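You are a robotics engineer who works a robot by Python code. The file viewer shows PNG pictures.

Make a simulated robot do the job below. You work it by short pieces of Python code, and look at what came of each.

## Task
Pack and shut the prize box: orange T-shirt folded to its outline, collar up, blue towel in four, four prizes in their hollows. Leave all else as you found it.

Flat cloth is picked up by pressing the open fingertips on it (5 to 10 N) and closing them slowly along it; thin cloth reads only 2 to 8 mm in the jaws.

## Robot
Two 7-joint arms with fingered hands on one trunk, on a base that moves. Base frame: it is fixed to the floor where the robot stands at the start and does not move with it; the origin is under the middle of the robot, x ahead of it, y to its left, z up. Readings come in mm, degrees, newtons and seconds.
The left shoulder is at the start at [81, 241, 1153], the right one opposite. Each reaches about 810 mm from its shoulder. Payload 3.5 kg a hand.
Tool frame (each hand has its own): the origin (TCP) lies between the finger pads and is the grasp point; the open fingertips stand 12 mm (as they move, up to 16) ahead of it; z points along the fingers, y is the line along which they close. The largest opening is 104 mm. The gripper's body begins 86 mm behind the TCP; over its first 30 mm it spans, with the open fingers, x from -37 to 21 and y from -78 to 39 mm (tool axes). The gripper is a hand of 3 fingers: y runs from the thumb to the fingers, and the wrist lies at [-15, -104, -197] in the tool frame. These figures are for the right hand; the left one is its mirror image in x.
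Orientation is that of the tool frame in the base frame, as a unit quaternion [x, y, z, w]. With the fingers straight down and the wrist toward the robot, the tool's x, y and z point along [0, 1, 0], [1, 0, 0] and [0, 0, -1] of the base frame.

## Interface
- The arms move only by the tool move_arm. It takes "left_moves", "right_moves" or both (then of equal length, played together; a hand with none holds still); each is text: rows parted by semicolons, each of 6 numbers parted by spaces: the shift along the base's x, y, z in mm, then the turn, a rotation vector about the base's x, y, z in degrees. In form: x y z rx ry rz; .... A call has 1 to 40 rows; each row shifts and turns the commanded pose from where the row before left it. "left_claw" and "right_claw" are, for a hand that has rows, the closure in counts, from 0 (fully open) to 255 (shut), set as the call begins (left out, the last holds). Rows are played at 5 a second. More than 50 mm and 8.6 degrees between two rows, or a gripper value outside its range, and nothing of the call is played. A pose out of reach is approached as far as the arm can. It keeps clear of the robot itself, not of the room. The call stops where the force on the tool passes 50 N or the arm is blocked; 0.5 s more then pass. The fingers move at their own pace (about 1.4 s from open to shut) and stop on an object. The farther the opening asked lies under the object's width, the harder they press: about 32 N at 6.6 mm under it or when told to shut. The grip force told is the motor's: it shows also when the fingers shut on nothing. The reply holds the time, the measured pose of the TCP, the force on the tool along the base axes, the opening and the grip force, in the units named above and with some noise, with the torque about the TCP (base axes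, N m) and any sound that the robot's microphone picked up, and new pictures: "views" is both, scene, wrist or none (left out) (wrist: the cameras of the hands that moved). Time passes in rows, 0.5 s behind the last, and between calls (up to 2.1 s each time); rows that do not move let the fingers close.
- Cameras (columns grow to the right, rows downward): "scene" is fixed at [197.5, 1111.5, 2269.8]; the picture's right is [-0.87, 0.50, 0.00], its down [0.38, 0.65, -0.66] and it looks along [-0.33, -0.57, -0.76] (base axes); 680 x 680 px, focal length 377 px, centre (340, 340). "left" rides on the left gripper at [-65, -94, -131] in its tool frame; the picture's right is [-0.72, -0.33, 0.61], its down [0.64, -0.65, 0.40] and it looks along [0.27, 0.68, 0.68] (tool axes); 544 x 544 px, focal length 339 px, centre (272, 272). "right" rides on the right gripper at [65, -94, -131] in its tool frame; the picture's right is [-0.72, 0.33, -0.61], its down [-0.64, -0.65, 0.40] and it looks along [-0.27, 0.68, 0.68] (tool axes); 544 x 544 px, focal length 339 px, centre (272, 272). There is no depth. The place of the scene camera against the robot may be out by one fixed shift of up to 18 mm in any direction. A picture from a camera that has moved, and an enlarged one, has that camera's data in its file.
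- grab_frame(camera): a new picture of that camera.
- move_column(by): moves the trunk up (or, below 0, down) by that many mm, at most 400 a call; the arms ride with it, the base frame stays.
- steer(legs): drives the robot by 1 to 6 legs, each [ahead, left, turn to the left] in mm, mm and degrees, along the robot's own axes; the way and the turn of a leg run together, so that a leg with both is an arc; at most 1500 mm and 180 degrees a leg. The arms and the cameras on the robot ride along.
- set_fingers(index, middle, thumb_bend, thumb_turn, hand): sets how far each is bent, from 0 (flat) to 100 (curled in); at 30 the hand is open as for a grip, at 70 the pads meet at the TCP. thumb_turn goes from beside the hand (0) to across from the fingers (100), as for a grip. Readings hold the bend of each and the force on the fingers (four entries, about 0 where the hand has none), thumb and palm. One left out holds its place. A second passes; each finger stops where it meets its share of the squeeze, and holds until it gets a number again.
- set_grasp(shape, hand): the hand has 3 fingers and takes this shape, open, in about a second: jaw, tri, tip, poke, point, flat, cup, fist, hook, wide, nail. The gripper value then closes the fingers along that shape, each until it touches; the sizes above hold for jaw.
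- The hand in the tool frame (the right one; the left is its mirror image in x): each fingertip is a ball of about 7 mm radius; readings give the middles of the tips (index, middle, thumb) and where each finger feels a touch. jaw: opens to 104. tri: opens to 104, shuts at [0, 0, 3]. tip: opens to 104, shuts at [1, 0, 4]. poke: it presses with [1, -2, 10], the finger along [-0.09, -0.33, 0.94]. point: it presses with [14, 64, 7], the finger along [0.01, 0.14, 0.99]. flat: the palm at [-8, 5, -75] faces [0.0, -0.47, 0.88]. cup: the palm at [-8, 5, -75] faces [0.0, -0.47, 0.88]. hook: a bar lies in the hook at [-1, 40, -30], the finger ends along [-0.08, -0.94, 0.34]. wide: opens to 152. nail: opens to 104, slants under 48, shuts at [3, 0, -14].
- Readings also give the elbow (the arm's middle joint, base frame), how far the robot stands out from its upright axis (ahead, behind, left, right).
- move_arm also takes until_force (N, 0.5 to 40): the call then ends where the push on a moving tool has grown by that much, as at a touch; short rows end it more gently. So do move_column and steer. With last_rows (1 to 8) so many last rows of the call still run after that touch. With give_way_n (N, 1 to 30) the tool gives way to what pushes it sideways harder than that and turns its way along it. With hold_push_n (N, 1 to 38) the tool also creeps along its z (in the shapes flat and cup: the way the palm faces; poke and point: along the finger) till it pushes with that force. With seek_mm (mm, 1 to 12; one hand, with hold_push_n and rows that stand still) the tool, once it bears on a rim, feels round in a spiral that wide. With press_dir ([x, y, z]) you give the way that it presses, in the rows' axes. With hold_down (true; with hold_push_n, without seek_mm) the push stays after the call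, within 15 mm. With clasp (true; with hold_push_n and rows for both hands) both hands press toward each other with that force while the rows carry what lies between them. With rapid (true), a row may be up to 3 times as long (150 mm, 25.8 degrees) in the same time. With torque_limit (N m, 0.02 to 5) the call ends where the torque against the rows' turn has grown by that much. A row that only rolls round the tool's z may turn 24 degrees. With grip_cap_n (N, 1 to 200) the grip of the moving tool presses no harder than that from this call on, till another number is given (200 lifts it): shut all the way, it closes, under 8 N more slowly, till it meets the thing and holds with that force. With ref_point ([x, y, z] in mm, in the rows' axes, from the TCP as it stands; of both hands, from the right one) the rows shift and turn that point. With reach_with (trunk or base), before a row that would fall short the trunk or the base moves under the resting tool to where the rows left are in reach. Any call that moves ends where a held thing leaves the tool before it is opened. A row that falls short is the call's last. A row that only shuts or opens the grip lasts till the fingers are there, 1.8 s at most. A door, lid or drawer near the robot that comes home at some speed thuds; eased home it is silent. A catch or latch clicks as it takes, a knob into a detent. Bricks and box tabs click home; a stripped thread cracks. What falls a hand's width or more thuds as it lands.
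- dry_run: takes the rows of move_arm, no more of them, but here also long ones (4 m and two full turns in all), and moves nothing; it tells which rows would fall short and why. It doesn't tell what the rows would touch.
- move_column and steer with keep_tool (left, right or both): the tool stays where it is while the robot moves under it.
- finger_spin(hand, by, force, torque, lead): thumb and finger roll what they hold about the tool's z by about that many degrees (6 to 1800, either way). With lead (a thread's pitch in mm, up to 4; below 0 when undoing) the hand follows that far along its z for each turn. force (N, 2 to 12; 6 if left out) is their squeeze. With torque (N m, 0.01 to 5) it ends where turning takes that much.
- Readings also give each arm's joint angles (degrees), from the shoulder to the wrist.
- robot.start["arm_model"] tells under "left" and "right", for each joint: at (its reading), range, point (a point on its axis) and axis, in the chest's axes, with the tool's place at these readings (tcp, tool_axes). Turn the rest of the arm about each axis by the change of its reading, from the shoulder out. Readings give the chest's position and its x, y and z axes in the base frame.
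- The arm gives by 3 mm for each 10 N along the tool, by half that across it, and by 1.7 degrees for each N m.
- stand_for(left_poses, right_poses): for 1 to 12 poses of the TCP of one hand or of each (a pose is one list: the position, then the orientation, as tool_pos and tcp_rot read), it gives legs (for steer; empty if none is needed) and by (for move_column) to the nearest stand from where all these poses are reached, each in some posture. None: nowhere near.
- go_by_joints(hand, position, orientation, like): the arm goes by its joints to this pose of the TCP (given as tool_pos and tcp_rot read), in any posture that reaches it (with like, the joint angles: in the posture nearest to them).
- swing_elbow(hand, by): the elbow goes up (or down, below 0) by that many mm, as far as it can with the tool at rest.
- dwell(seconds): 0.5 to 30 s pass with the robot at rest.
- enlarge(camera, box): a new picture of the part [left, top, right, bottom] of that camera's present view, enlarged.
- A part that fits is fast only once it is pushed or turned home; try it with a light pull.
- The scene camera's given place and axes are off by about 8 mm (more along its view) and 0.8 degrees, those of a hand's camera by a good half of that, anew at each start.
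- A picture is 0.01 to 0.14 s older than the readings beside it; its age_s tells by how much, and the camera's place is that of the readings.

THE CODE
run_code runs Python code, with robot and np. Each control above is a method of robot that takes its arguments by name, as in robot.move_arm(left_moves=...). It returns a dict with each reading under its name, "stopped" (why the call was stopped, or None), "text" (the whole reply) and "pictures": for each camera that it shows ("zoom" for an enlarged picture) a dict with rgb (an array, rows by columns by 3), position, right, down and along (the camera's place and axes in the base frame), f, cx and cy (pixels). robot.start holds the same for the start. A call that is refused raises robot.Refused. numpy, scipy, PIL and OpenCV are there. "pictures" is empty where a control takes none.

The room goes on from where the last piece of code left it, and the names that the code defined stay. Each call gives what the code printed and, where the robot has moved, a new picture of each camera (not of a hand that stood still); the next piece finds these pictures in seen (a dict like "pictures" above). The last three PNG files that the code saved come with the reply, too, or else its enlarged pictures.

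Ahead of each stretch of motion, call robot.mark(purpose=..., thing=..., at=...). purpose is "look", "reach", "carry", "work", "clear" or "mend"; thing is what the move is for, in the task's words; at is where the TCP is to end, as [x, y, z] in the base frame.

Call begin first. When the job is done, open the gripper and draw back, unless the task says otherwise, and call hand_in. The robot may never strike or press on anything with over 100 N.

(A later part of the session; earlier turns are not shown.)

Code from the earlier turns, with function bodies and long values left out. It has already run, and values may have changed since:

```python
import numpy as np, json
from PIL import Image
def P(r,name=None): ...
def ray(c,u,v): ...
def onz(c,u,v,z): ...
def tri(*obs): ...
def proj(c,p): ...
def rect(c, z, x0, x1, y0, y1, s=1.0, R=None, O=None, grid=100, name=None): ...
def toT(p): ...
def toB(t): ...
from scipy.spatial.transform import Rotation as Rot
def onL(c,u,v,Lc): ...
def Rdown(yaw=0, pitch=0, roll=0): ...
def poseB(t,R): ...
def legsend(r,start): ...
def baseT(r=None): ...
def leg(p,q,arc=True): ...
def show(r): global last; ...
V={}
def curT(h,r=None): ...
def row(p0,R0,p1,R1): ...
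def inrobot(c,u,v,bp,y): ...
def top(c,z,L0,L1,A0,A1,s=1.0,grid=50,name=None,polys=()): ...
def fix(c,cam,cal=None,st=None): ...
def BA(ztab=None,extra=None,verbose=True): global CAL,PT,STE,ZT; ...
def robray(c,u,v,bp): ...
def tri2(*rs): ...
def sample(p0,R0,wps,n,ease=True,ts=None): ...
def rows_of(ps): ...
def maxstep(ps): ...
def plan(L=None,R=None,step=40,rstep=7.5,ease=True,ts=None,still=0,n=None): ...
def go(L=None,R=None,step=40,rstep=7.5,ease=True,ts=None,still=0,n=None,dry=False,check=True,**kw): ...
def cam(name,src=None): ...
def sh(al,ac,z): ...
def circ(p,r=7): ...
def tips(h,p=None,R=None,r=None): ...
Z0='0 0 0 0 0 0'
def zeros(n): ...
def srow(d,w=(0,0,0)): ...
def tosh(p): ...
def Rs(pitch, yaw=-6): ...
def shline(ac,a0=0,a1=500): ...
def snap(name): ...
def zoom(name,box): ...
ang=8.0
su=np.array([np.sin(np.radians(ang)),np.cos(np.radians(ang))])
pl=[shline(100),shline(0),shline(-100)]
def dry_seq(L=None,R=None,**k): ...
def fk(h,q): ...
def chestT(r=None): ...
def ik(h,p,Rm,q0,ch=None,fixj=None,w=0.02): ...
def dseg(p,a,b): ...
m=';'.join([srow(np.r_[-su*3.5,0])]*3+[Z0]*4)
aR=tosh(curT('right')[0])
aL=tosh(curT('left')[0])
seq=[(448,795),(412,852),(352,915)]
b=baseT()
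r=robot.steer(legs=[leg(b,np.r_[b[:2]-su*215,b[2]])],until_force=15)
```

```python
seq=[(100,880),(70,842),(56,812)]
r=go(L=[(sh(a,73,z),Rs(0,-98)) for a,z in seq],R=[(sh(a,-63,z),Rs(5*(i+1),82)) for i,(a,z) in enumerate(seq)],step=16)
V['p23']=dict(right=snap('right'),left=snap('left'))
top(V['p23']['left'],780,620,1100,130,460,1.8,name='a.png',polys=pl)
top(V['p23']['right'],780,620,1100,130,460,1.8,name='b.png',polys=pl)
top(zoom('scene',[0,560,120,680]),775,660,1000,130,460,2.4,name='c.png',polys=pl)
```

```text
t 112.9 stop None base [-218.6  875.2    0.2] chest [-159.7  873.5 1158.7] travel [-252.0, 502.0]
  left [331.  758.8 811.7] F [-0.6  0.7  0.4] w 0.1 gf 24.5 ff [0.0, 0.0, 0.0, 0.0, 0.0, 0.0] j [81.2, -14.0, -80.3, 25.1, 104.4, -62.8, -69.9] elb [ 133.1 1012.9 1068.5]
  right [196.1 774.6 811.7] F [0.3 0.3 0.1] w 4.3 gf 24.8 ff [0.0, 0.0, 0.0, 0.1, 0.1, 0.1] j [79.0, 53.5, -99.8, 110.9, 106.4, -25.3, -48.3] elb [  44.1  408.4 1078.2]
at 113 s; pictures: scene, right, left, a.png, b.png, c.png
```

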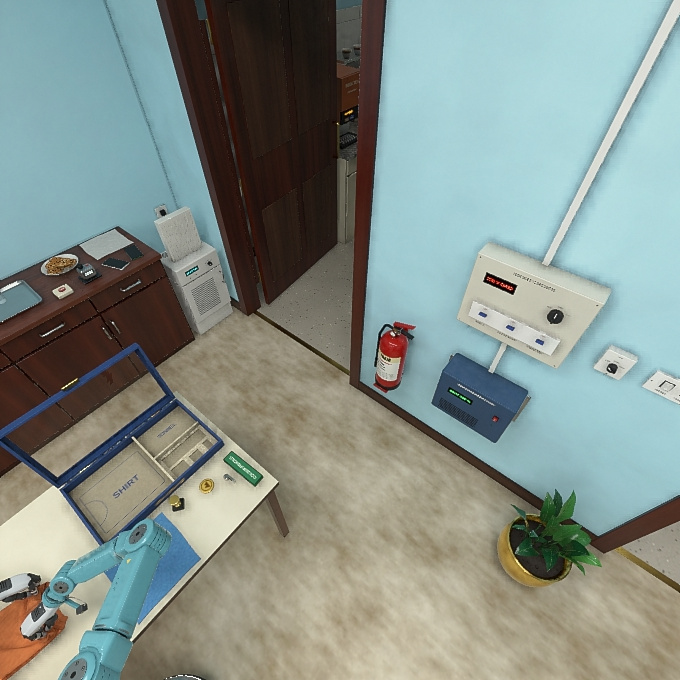

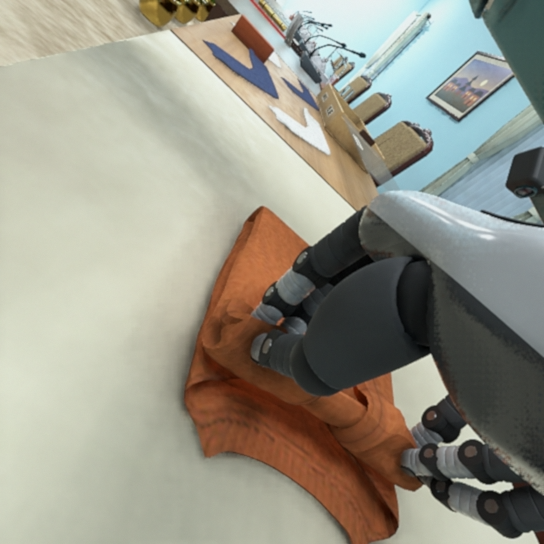

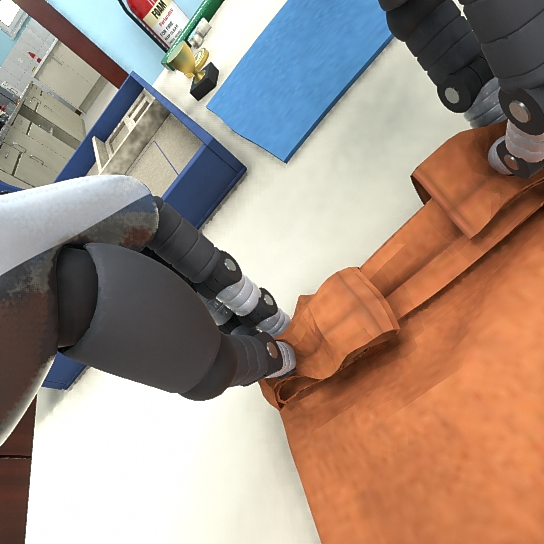

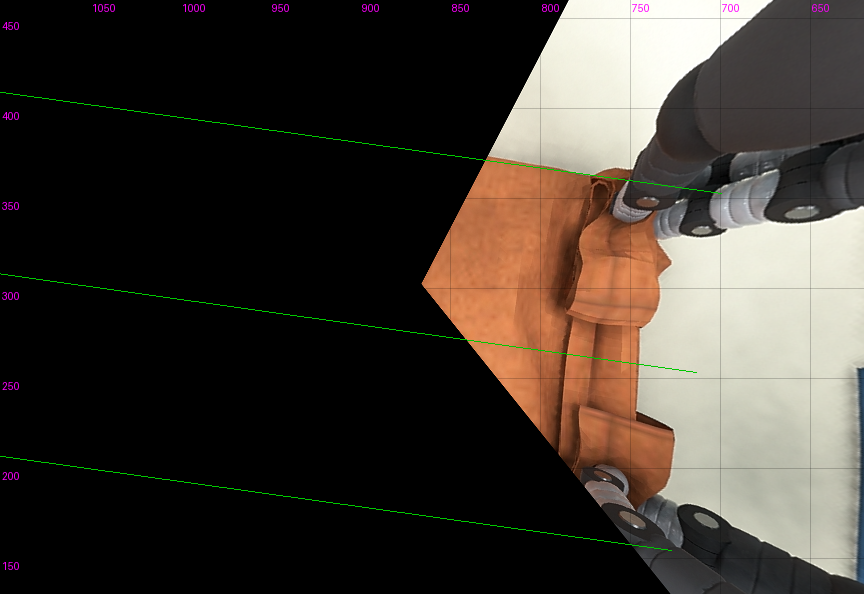

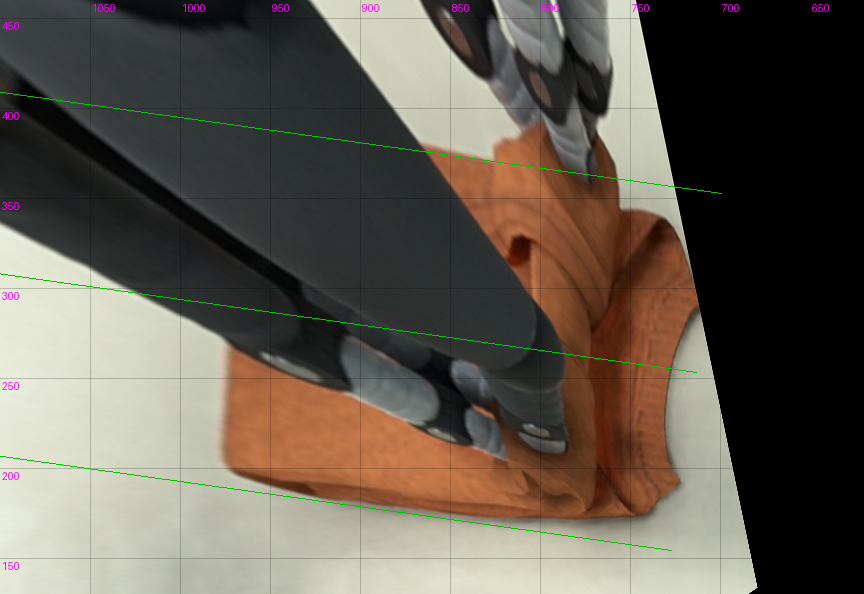

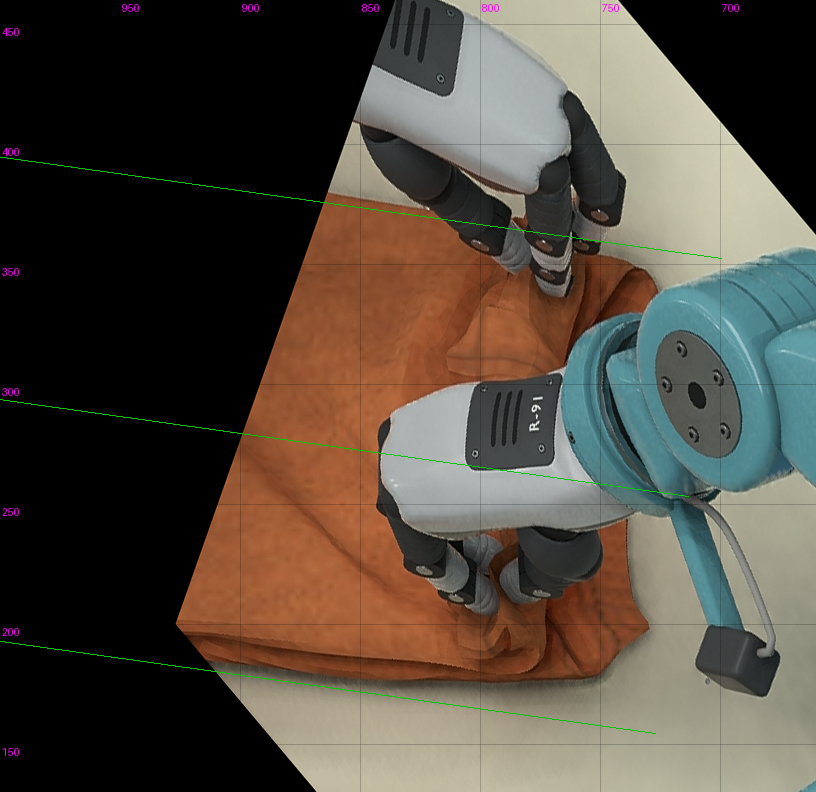

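```python
robot.mark(purpose='clear',thing='orange T-shirt',at=list(toB(sh(10,-63,830))))
r=go(L=[(sh(35,71,811),Rs(6,-98)),(sh(8,70,806),Rs(14,-98)),(sh(-8,70,812),Rs(18,-98))],R=[(sh(35,-63,811),Rs(8,82)),(sh(8,-63,805),Rs(2,82)),(sh(-8,-63,810),Rs(0,82))],step=10,left_claw=180,right_claw=180)
V['p24']=dict(right=snap('right'),left=snap('left'))
top(zoom('scene',[0,560,120,680]),775,660,1000,130,460,2.4,name='c.png',polys=pl)
```

```text
DRY left hand would fall short: row 4, 6, 8 (row 4: the arm is stretched; short by 8.0 mm and 2.0 degrees; the last pose is in reach with the trunk moved by -100.0 mm; with reach_with the robot looks for a place from which the rows are in reach)
Traceback (most recent call last):
  File "code58", line 3, in <module>
    r=go(L=[(sh(35,71,811),Rs(6,-98)),(sh(8,70,806),Rs(14,-98)),(sh(-8,70,812),Rs(18,-98))],R=[(sh(35,-63,811),Rs(8,82)),(sh(8,-63,805),Rs(2,82)),(sh(-8,-63,810),Rs(0,82))],step=10,left_claw=180,right_claw=180)
  File "code16", line 31, in go
    if not dry: raise RuntimeError('not in reach')
                ^^^^^^^^^^^^^^^^^^^^^^^^^^^^^^^^^^
RuntimeError: not in reach
at 113 s; pictures: scene
```

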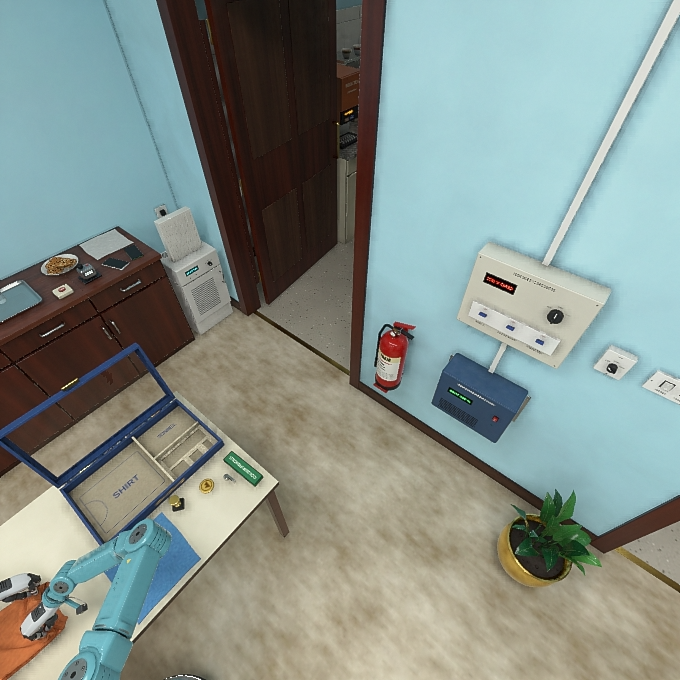

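```python
def Rl(pitch,yaw,lean,ang_=None):
    a=np.radians(ang if ang_ is None else ang_)
    return Rot.from_rotvec(-np.radians(lean)*np.array([np.sin(a),np.cos(a),0])).as_matrix()@Rs(pitch,yaw)
r=go(L=[(sh(35,71,811),Rl(5,-98,6)),(sh(8,69,806),Rl(10,-98,14)),(sh(-8,68,811),Rl(12,-98,18))],R=[(sh(35,-63,811),Rs(8,82)),(sh(8,-63,805),Rs(2,82)),(sh(-8,-63,810),Rs(0,82))],step=10,left_claw=180,right_claw=180)
V['p24']=dict(right=snap('right'),left=snap('left'))
top(zoom('scene',[0,560,120,680]),775,660,1000,130,460,2.4,name='c.png',polys=pl)
```

```text
t 115.4 stop None base [-218.7  875.2    0.2] chest [-159.7  873.5 1158.7] travel [-252.0, 502.0]
  left [322.9 694.9 811.6] F [ 0.7 -0.8 -0.8] w 32.7 gf 0.1 ff [0.1, 0.0, 0.0, 0.0, 0.0, 0.0] j [75.8, -5.7, -85.0, 50.0, 101.7, -37.7, -69.1] elb [ 132.3 1055.  1036.6]
  right [192.9 716.1 809. ] F [-0.4 -0.1  0.6] w 31.4 gf 0.0 ff [0.0, 0.0, 0.0, 0.0, 0.1, 0.0] j [89.8, 56.3, -107.6, 113.9, 95.2, -35.3, -34.4] elb [  45.1  397.  1113.9]
at 115 s; pictures: scene, right, left, c.png
```

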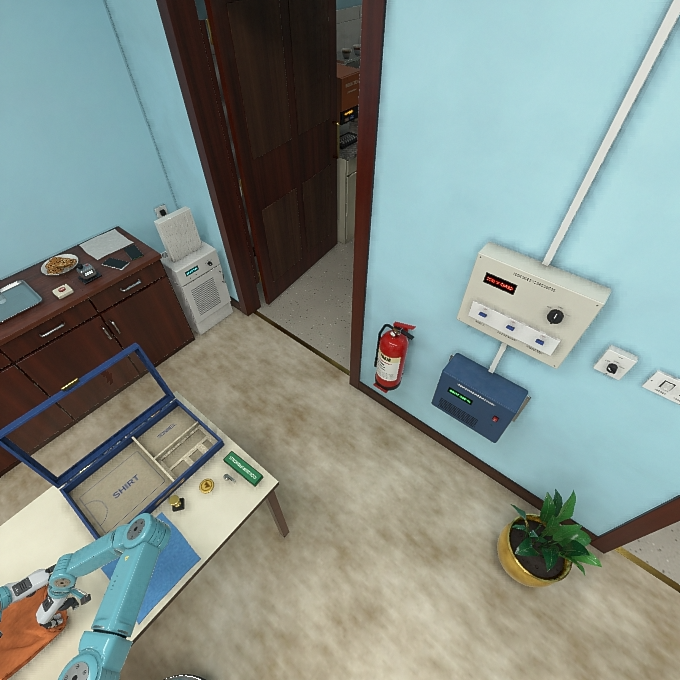

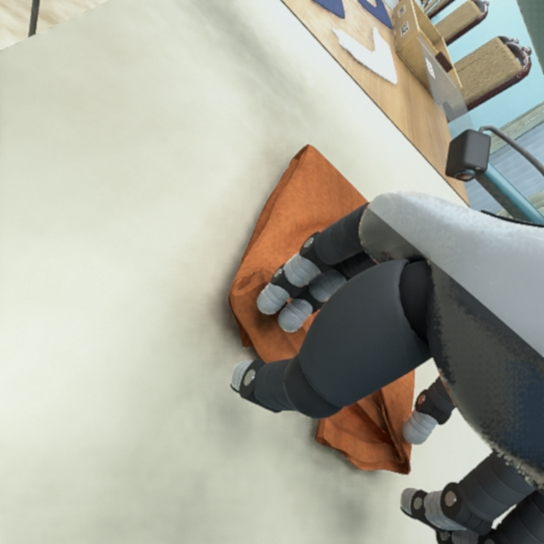

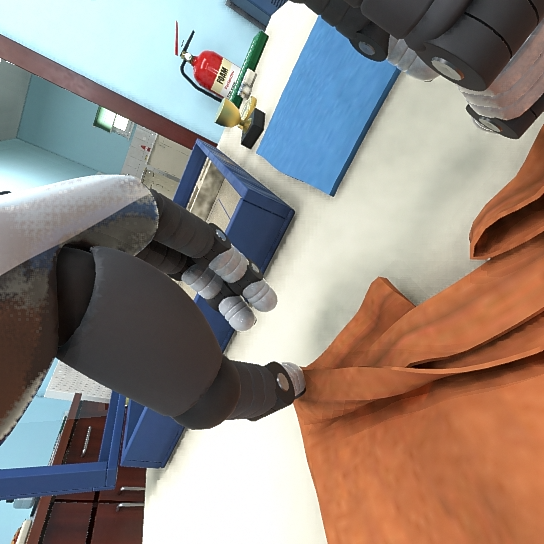

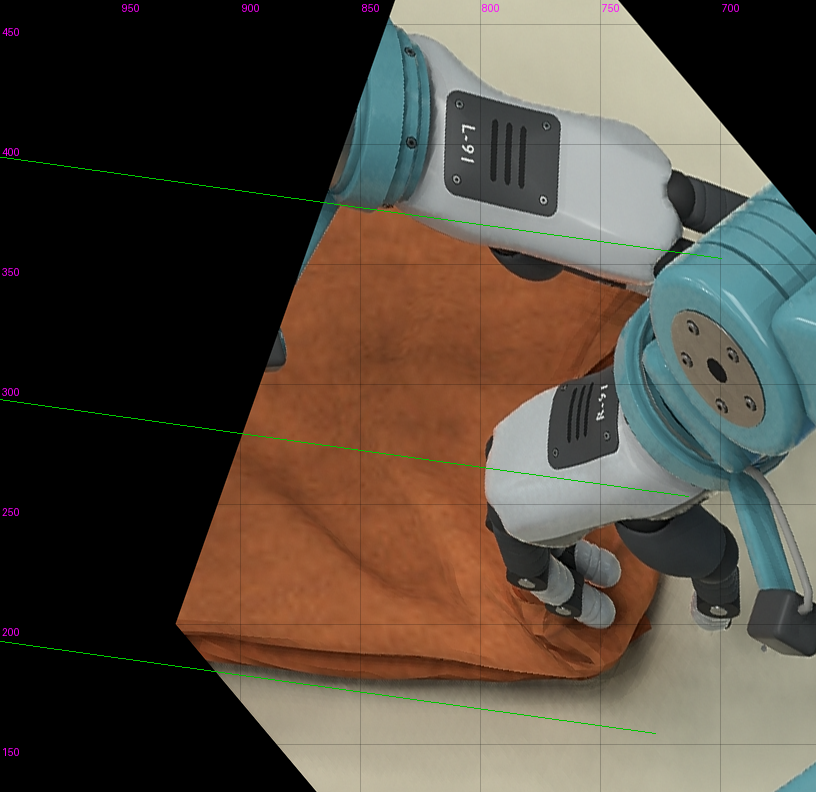

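```python
robot.mark(purpose='reach',thing='orange T-shirt, at its folded end',at=list(toB(sh(225,-60,800))))
L_=[(sh(-20,67,808),Rl(13,-98,20)),(sh(-28,66,830),Rl(13,-98,22)),(sh(20,68,880),Rl(8,-98,24)),(sh(150,68,900),Rl(0,-98,24))]
R_=[(sh(-30,-63,801),Rs(0,82)),(sh(-44,-63,820),Rs(0,82)),(sh(5,-64,880),Rl(0,82,10)),(sh(150,-64,900),Rl(0,82,20))]
r=go(L=L_,R=R_,step=28,ts=np.array([0,.2,.38,.62,1]),left_claw=150,right_claw=150)
V['p25']=dict(right=snap('right'),left=snap('left'))
top(V['p25']['left'],785,660,1060,130,460,2.1,name='a.png',polys=pl)
top(V['p25']['right'],785,660,1060,130,460,2.1,name='b.png',polys=pl)
top(zoom('scene',[0,560,120,680]),778,660,1000,130,460,2.4,name='c.png',polys=pl)
```

```text
t 119.6 stop None base [-218.7  875.2    0.2] chest [-159.4  873.  1159. ] travel [-252.0, 502.0]
  left [341.5 853.2 897.9] F [-0.6  0.1  0.4] w 42.8 gf 0.0 ff [0.0, 0.1, 0.0, 0.1, 0.0, 0.1] j [92.8, 23.3, -93.5, 87.6, 88.7, -40.2, -43.6] elb [ 147.3 1205.2 1116.4]
  right [209.6 869.2 899.8] F [-1.  -1.1  0.2] w 41.9 gf 0.0 ff [0.1, 0.0, 0.1, 0.0, 0.0, 0.0] j [95.8, 31.6, -99.1, 124.1, 51.5, -51.3, 16.6] elb [ 130.3  498.2 1132.7]
at 120 s; pictures: scene, right, left, a.png, b.png, c.png
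```

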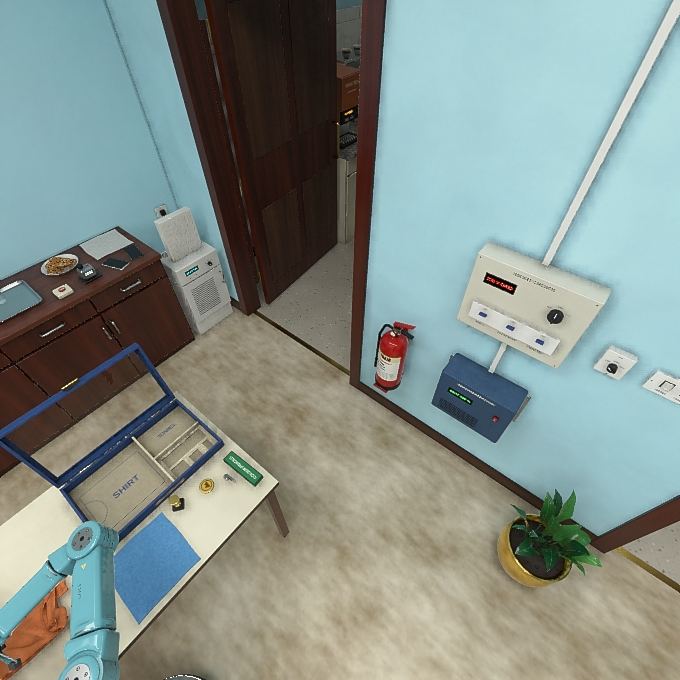

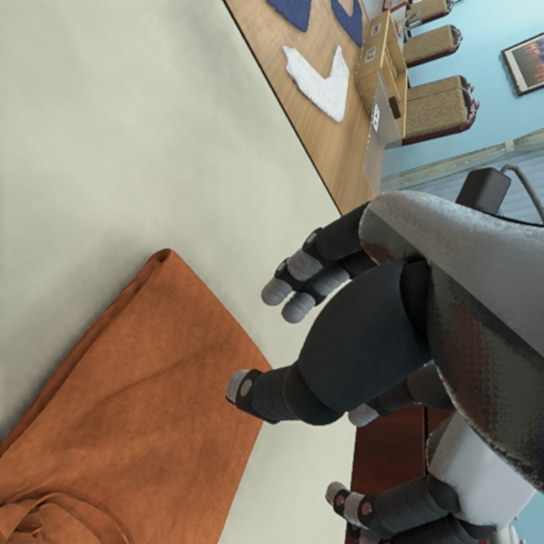

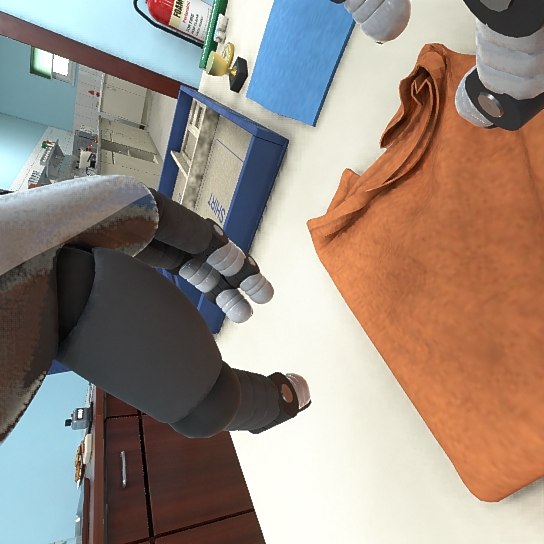

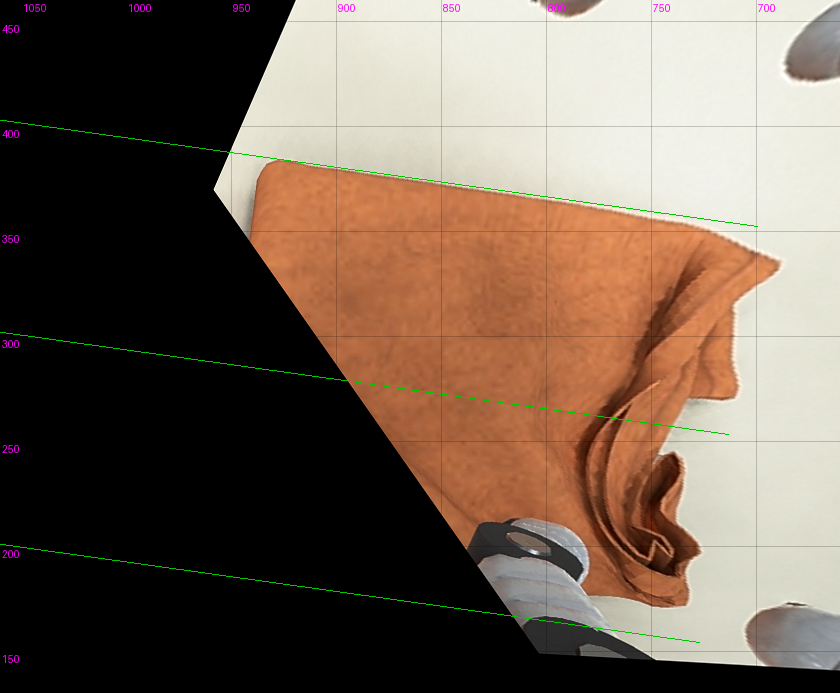

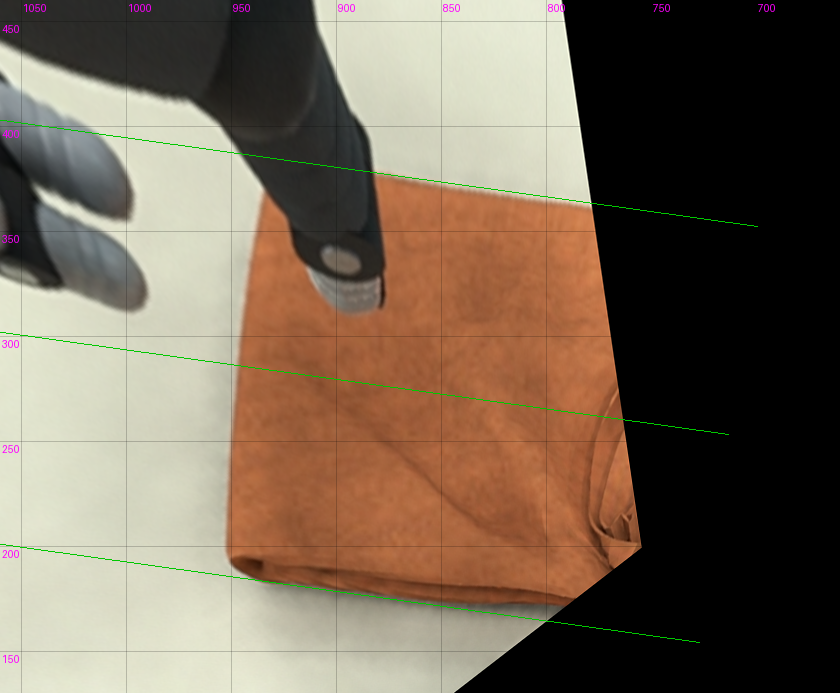

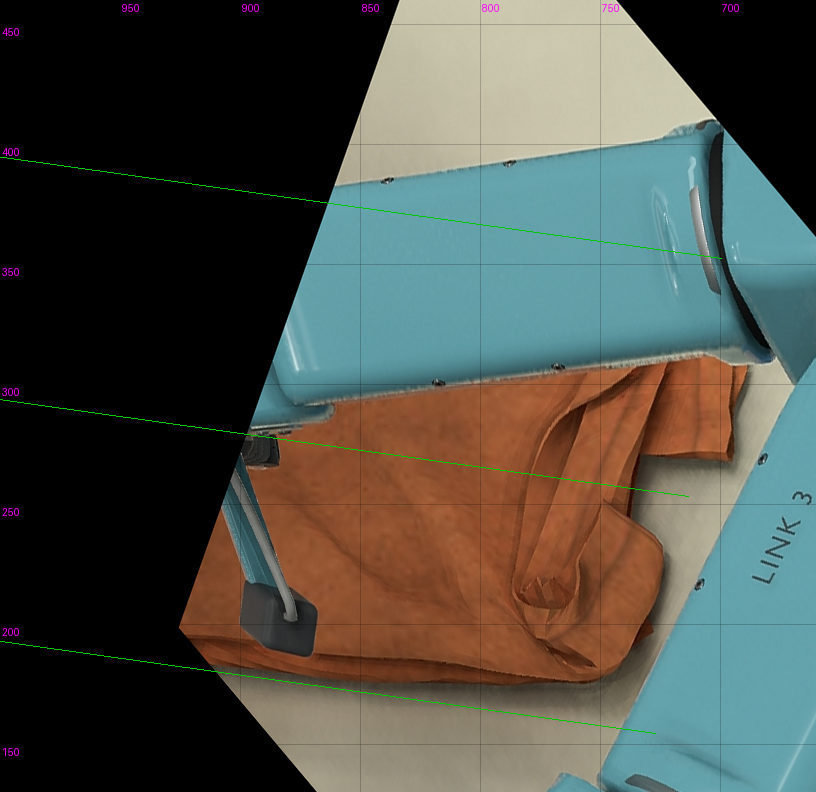

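```python
RLg=Rl(12,-98,27);RRg=Rl(-12,82,22)
r=go(L=[(sh(222,60,850),Rl(8,-98,26)),(sh(228,58,815),RLg)],R=[(sh(222,-62,850),Rl(-8,82,22)),(sh(228,-61,815),RRg)],step=30,left_claw=166,right_claw=166)
V['p26']=dict(right=snap('right'),left=snap('left'))
top(V['p26']['left'],780,800,1060,160,440,3,name='a.png',polys=[circ(t) for t in tips('right')+tips('left')])
top(V['p26']['right'],780,800,1060,160,440,3,name='b.png',polys=[circ(t) for t in tips('right')+tips('left')])
print(np.array(tips('left')),np.array(tips('right')))
```

```text
t 121.3 stop None base [-218.7  875.2    0.2] chest [-159.1  873.3 1158.8] travel [-252.0, 502.0]
  left [342.5 931.1 815. ] F [-0.5  0.3  0.3] w 36.4 gf 0.0 ff [0.0, 0.0, 0.1, 0.0, 0.0, 0.0] j [72.5, 35.5, -82.6, 83.0, 110.1, -35.3, -87.1] elb [  96.1 1264.5 1038.8]
  right [224.8 947.8 815.1] F [-0.4  0.9 -1.2] w 36.5 gf 0.1 ff [0.0, 0.0, 0.0, 0.0, 0.0, 0.1] j [89.2, 6.7, -104.8, 101.1, 45.8, -59.4, 21.8] elb [ 156.2  625.4 1093.7]
[[332.7 907.  813. ]
 [348.2 905.4 821.2]
 [349.8 955.7 807.3]] [[225.5 972.3 804.9]
 [241.1 969.9 810.6]
 [220.3 921.9 817.5]]
at 121 s; pictures: scene, right, left, a.png, b.png
```

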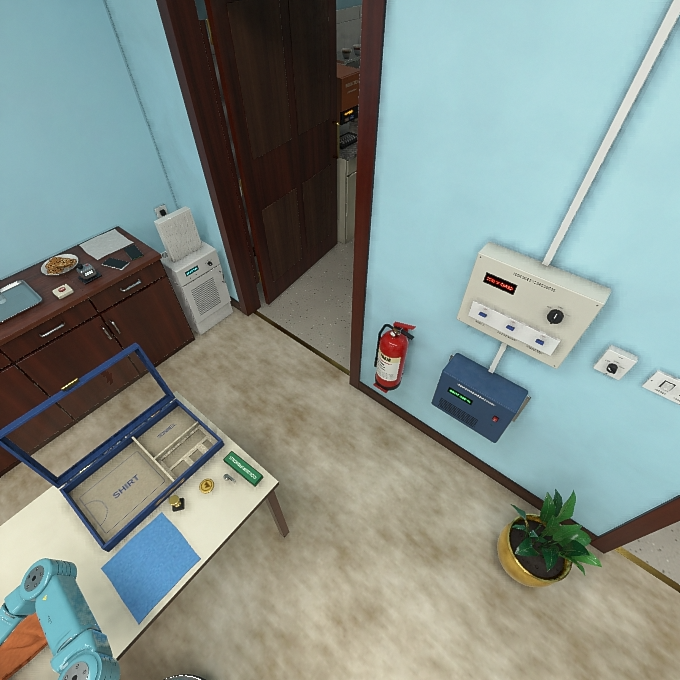

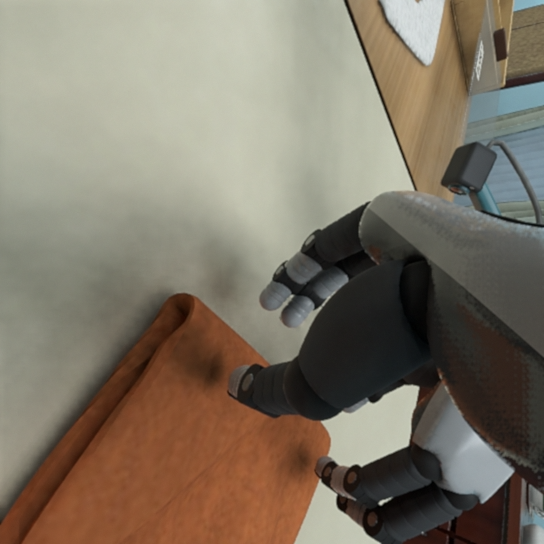

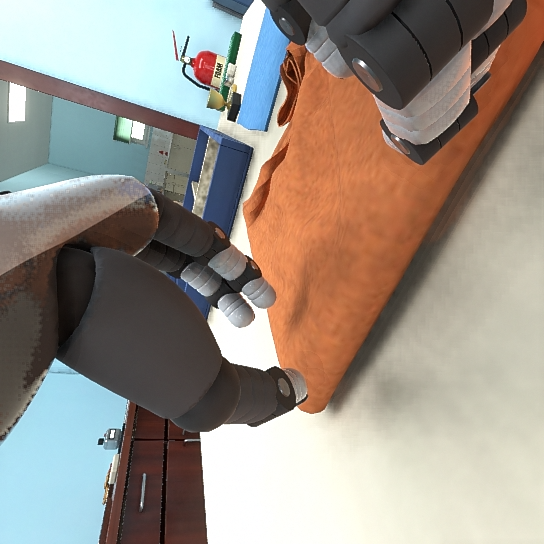

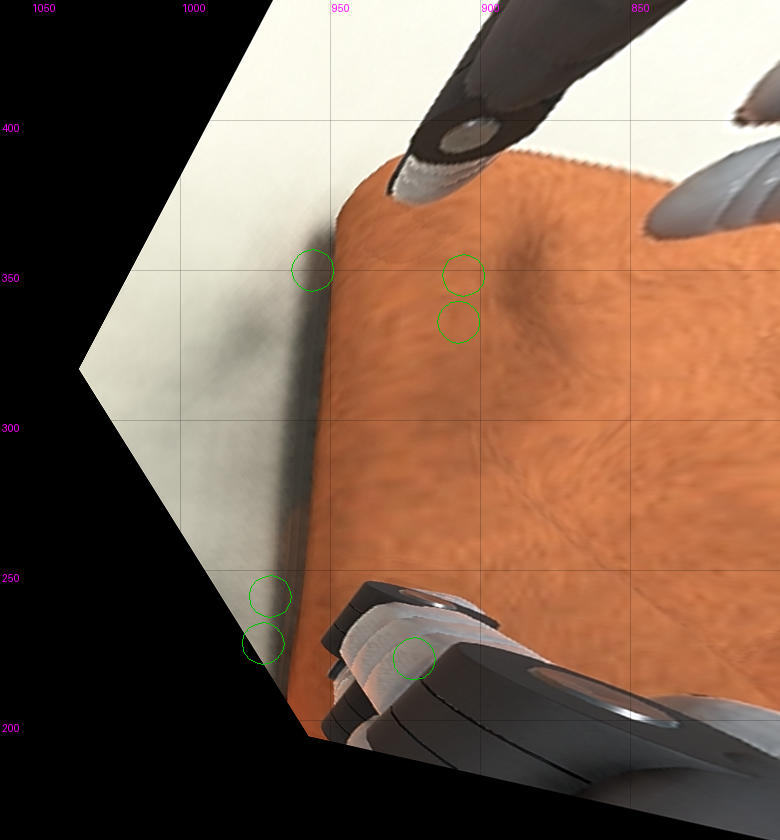

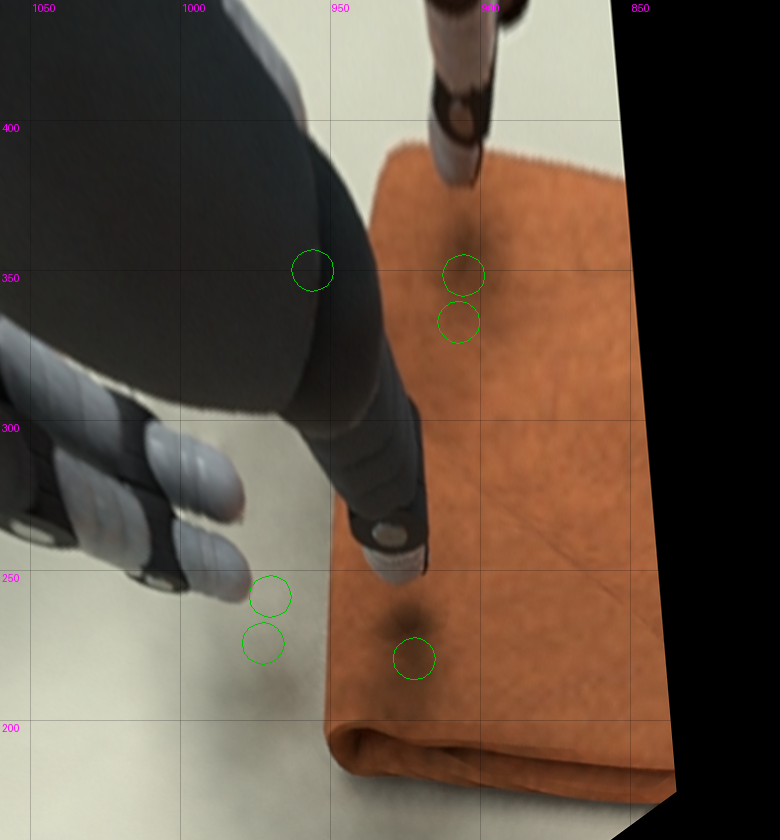

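```python
r=go(L=[(sh(227,58,781),RLg)],R=[(sh(226,-61,780),RRg)],step=9,still=1)
m=';'.join([srow(np.r_[su*1.5,0.4])]*4+[Z0]*3)
r=robot.move_arm(left_moves=m,right_moves=m,left_claw=255,right_claw=255,grip_cap_n=7.5);show(r)
r=robot.move_arm(left_moves=zeros(2),right_moves=zeros(2),left_claw=255,right_claw=255,grip_cap_n=25);show(r)
print(r['left_fingertips'],r['right_fingertips'])
Image.fromarray(zoom('right',[130,230,390,490])['rgb']).save('a.png');Image.fromarray(zoom('left',[190,200,450,460])['rgb']).save('b.png')
```

```text
t 122.8 stop None base [-218.7  875.2    0.2] chest [-159.2  873.4 1158.8] travel [-252.0, 502.0]
  left [340.2 928.5 783.6] F [0.1 0.2 0.4] w 36.4 gf 0.0 ff [0.1, 0.0, 0.1, 0.0, 0.1, 0.0] j [68.3, 33.3, -81.1, 78.6, 110.8, -34.9, -92.3] elb [  90.1 1253.9 1021.3]
  right [224.4 946.3 782.7] F [ 0.4 -0.   0.2] w 36.5 gf 0.1 ff [0.0, 0.0, 0.1, 0.1, 0.1, 0.0] j [85.0, 6.2, -106.7, 97.8, 41.3, -57.2, 22.4] elb [ 152.3  628.3 1068. ]
t 124.6 stop None base [-218.7  875.2    0.2] chest [-159.4  873.3 1158.8] travel [-252.0, 502.0]
  left [342.3 934.9 784.4] F [-0.1 -0.8  3. ] w 0.0 gf 7.5 ff [0.1, 0.0, 0.2, 0.1, 0.0, 0.1] j [68.1, 33.9, -80.5, 78.7, 111.2, -35.6, -92.9] elb [  88.8 1256.1 1019.7]
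  right [225.4 951.2 783. ] F [1.3 0.8 2.6] w 0.0 gf 1.3 ff [0.0, 0.0, 0.0, 0.1, 0.0, 0.1] j [84.9, 5.2, -106.5, 96.7, 41.8, -57.2, 22.0] elb [ 151.8  633.7 1066.8]
t 125.6 stop None base [-218.7  875.2    0.2] chest [-159.6  873.3 1158.9] travel [-252.0, 502.0]
  left [342.3 935.  784.8] F [-1.3  0.6  3.6] w 0.0 gf 25.5 ff [0.0, 0.1, 0.1, 0.0, 0.0, 0.1] j [68.2, 34.0, -80.5, 78.7, 111.1, -35.6, -92.8] elb [  88.8 1256.1 1019.7]
  right [225.3 950.9 783.1] F [0.1 0.3 2. ] w 0.0 gf 25.0 ff [0.1, 0.1, 0.0, 0.0, 0.0, 0.0] j [84.9, 5.2, -106.5, 96.7, 41.8, -57.2, 22.0] elb [ 151.8  633.7 1066.8]
[[-5.6, 3.9, 5.0], [13.0, 2.0, 2.4], [0.3, -12.5, 4.7]] [[6.5, 3.5, 4.5], [-13.0, 1.8, 5.8], [-2.0, -13.9, 3.4]]
at 126 s; pictures: scene, right, left, a.png, b.png
```

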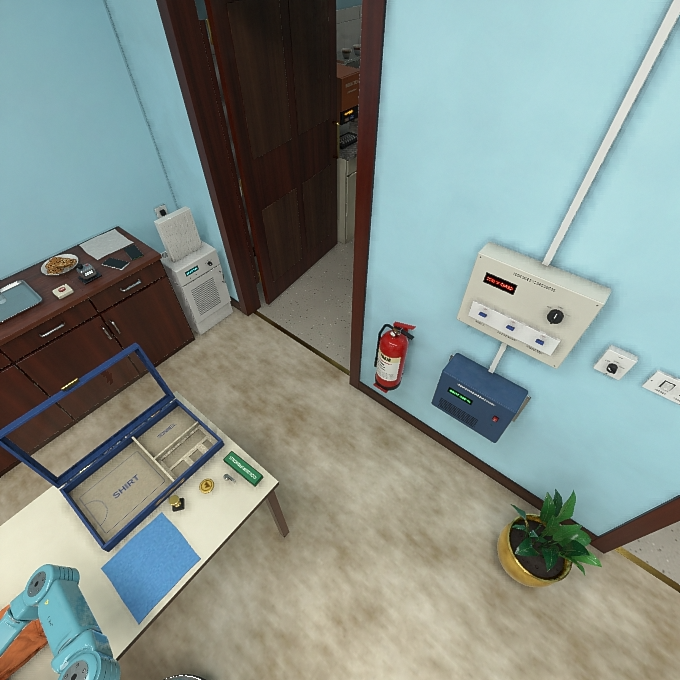

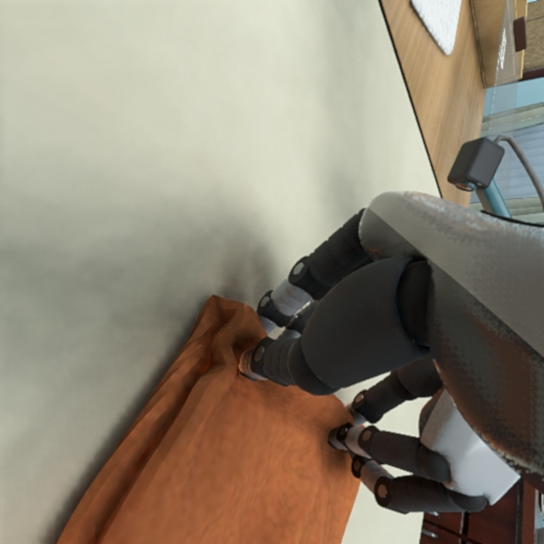

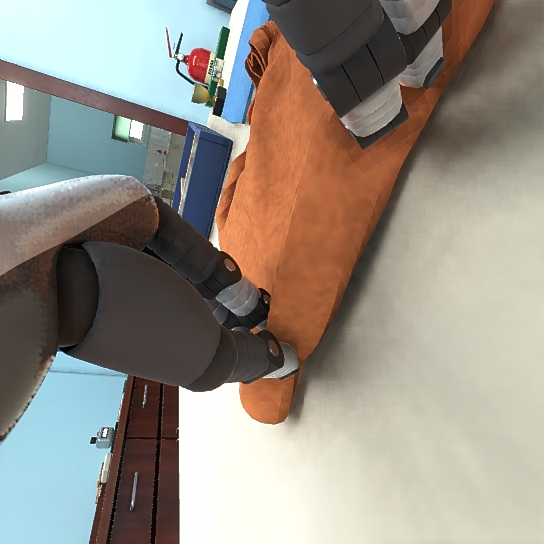

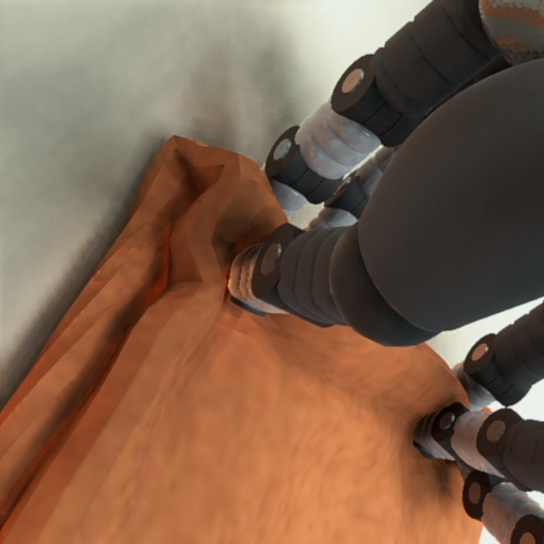

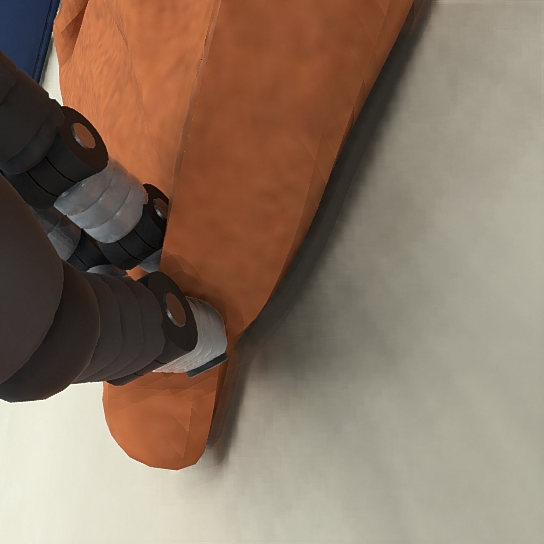

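```python
aR=tosh(curT('right')[0]);aL=tosh(curT('left')[0]);print(aR,aL)
robot.mark(purpose='carry',thing='orange T-shirt, into its outline in the box',at=list(toB((384,318,805))))
seq=[(222,825,8),(190,885,3)]
r=go(L=[(sh(a,aL[1],z),Rl(p,-98,27)) for a,z,p in seq],R=[(sh(a,aR[1]-1,z),Rl(-p,82,22)) for a,z,p in seq],step=16)
```

```text
[231.6 -60.7] [232.2  57.4]
t 127.8 stop None base [-218.7  875.2    0.2] chest [-159.3  871.8 1157.6] travel [-252.0, 502.0]
  left [335.1 893.3 882.8] F [-1.1 -0.2 -0.6] w 0.0 gf 25.0 ff [0.1, 0.0, 0.0, 0.0, 0.0, 0.0] j [89.2, 32.1, -92.8, 93.7, 89.5, -35.9, -50.3] elb [ 127.2 1249.4 1104.3]
  right [216.9 909.4 883.7] F [0.4 0.3 0.1] w 0.0 gf 24.9 ff [0.1, 0.1, 0.0, 0.0, 0.0, 0.0] j [94.2, 21.3, -99.8, 117.5, 47.1, -55.8, 20.8] elb [ 148.1  546.1 1120.2]
at 128 s; pictures: scene, right, left
```

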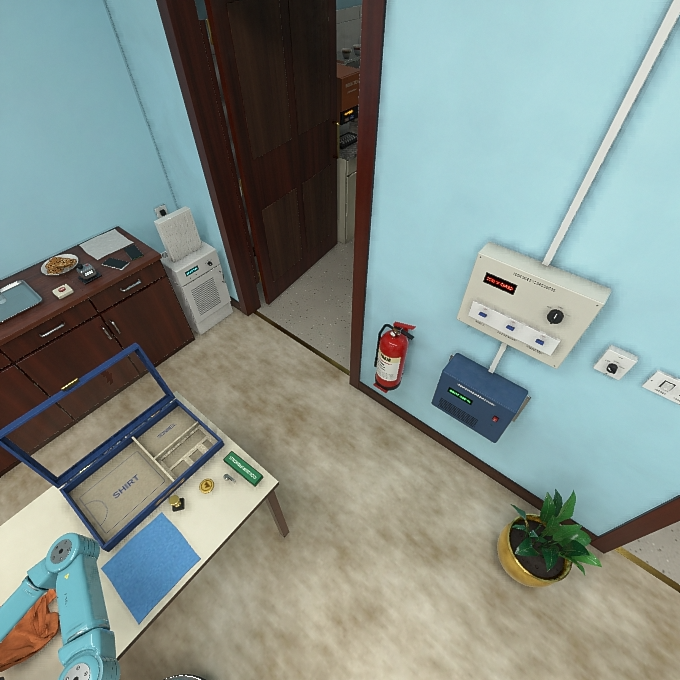

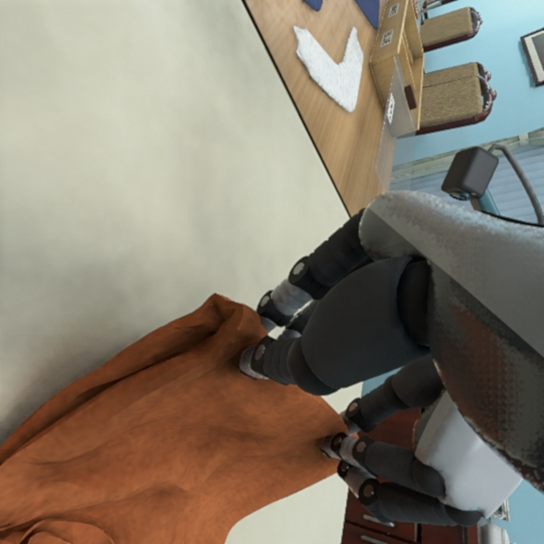

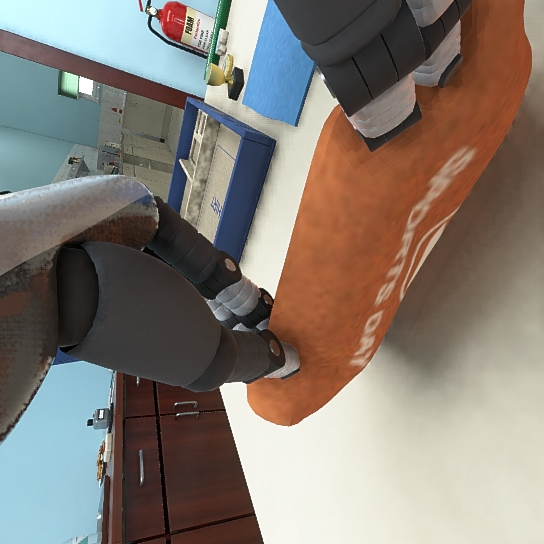

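```python
def pair(cA,cL,z,an,pit,half=59.5,leanL=27,leanR=22):
    a=np.radians(an);v=np.array([np.cos(a),-np.sin(a)])
    c=np.array([cA,cL])
    return (np.r_[c+half*v,z],Rl(pit,-90-an,leanL,an)),(np.r_[c-half*v,z],Rl(-pit,90-an,leanR,an))
def gopair(ws,**k):
    W=[pair(*w) for w in ws];return go(L=[w[0] for w in W],R=[w[1] for w in W],**k)
r=gopair([(270,850,950,8,0),(268,815,1010,7,0),(285,815,1070,3,0),(300,830,1085,-1,0)],step=20,still=2)
Image.fromarray(zoom('scene',[0,500,160,660])['rgb']).save('c.png')
```

```text
t 131.7 stop None base [-218.7  875.2    0.2] chest [-159.4  872.  1158. ] travel [-252.0, 502.0]
  left [ 358.2  830.5 1085.5] F [-0.6 -0.1  1.1] w 0.0 gf 25.1 ff [0.0, 0.0, 0.0, 0.1, 0.1, 0.0] j [112.3, 17.5, -86.1, 83.5, 93.1, -55.0, -29.0] elb [ 149.6 1175.1 1219.3]
  right [ 241.5  829.7 1086.6] F [ 0.1 -0.  -1.3] w 0.0 gf 25.0 ff [0.1, 0.0, 0.0, 0.0, 0.0, 0.1] j [115.9, 39.3, -84.9, 115.4, 97.9, -57.5, -18.5] elb [ 101.8  460.2 1231.3]
at 132 s; pictures: scene, right, left, c.png
```

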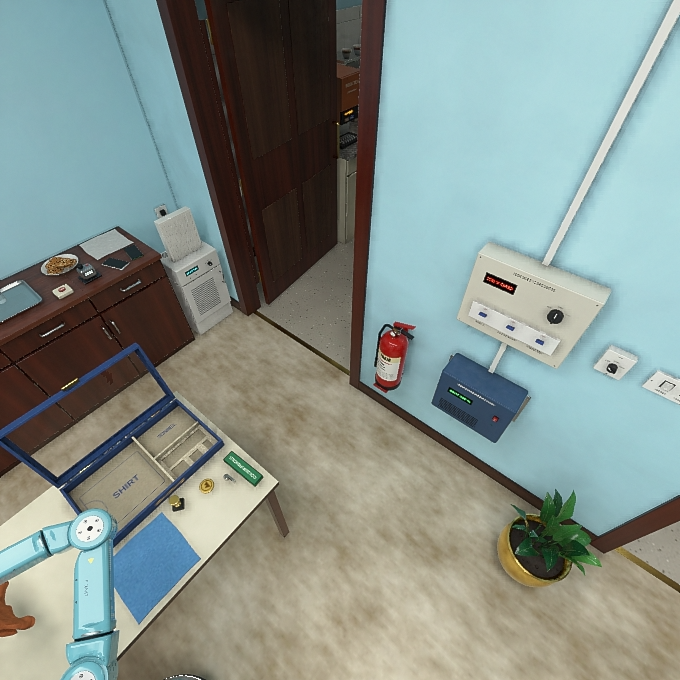

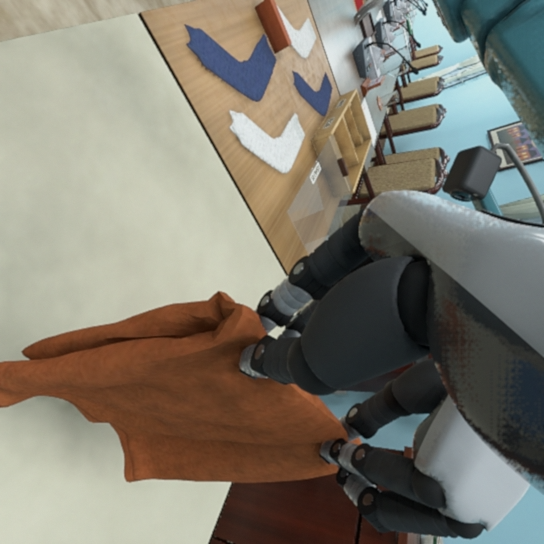

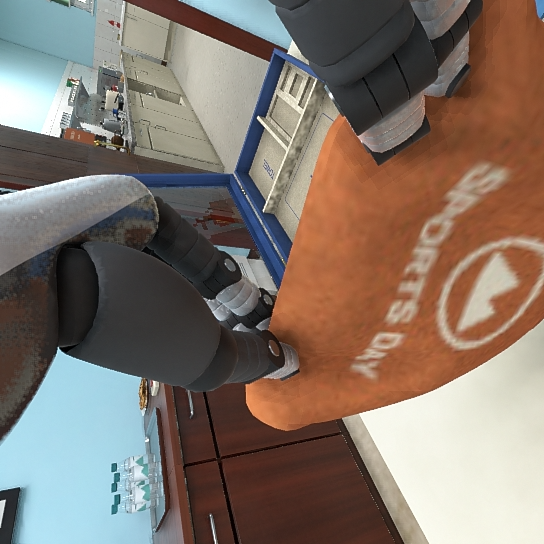

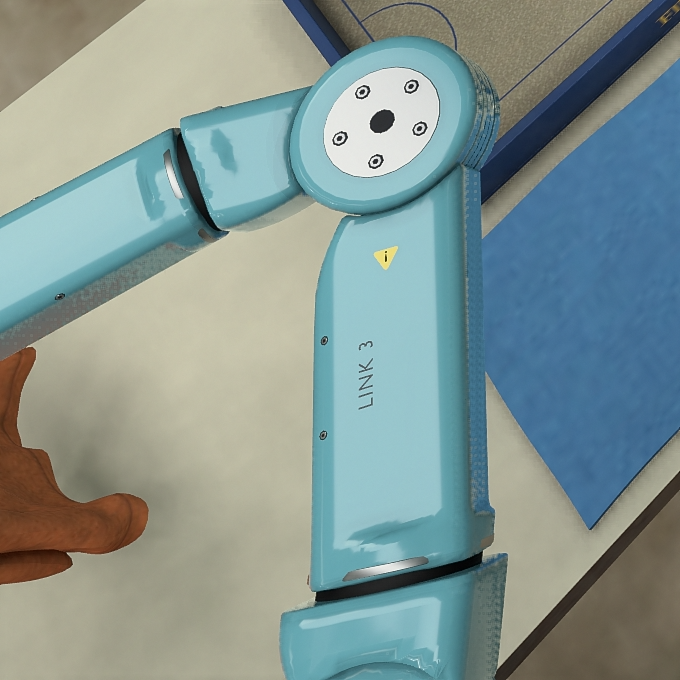

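```python
zs=zoom('scene',[0,500,160,660]);cr=snap('right')
for n,p,q in [('collar near',(73,562),(22,352)),('hem far',(32,348),(126,481)),('hem mid',(45,449),(108,423))]:
    x,e=tri((zs,*p),(cr,*q));print(n,toT(x),e)
for z_ in (850,880,910):print(toT(onz(zs,147,512,z_)))
Image.fromarray(zoom('scene',[0,575,70,645])['rgb']).save('c.png')
Image.fromarray(zoom('right',[0,270,240,510])['rgb']).save('b.png')
def dry_rel(base,ws):
    b=baseT();W=[pair(w[0]-base[0]+b[0],w[1]-base[1]+b[1],*w[2:]) for w in ws]
    dry_seq(L=[w[0] for w in W],R=[w[1] for w in W])
dry_rel((-182,290),[(439,500,1010,-1.1,0),(440,440,950,-1.1,0),(441,370,870,-1.1,0),(442.5,318,805,-1.1,0)])
dry_rel((-182,290),[(439,500,1010,-1.1,0),(440,440,950,-1.1,-5),(441,370,870,-1.1,-10),(442.5,312,805,-1.1,-10)])
```

```text
collar near [211.9 800.9 900. ] [0.5 0.5]
hem far [387.  782.7 861.6] [3.4 3.4]
hem mid [342.6 816.6 828.6] [4.8 4.8]
[229.2 775.8 850. ]
[213.  765.1 880. ]
[196.7 754.5 910. ]
every row is in reach
every row is in reach
at 133 s; pictures: scene, c.png, b.png
```

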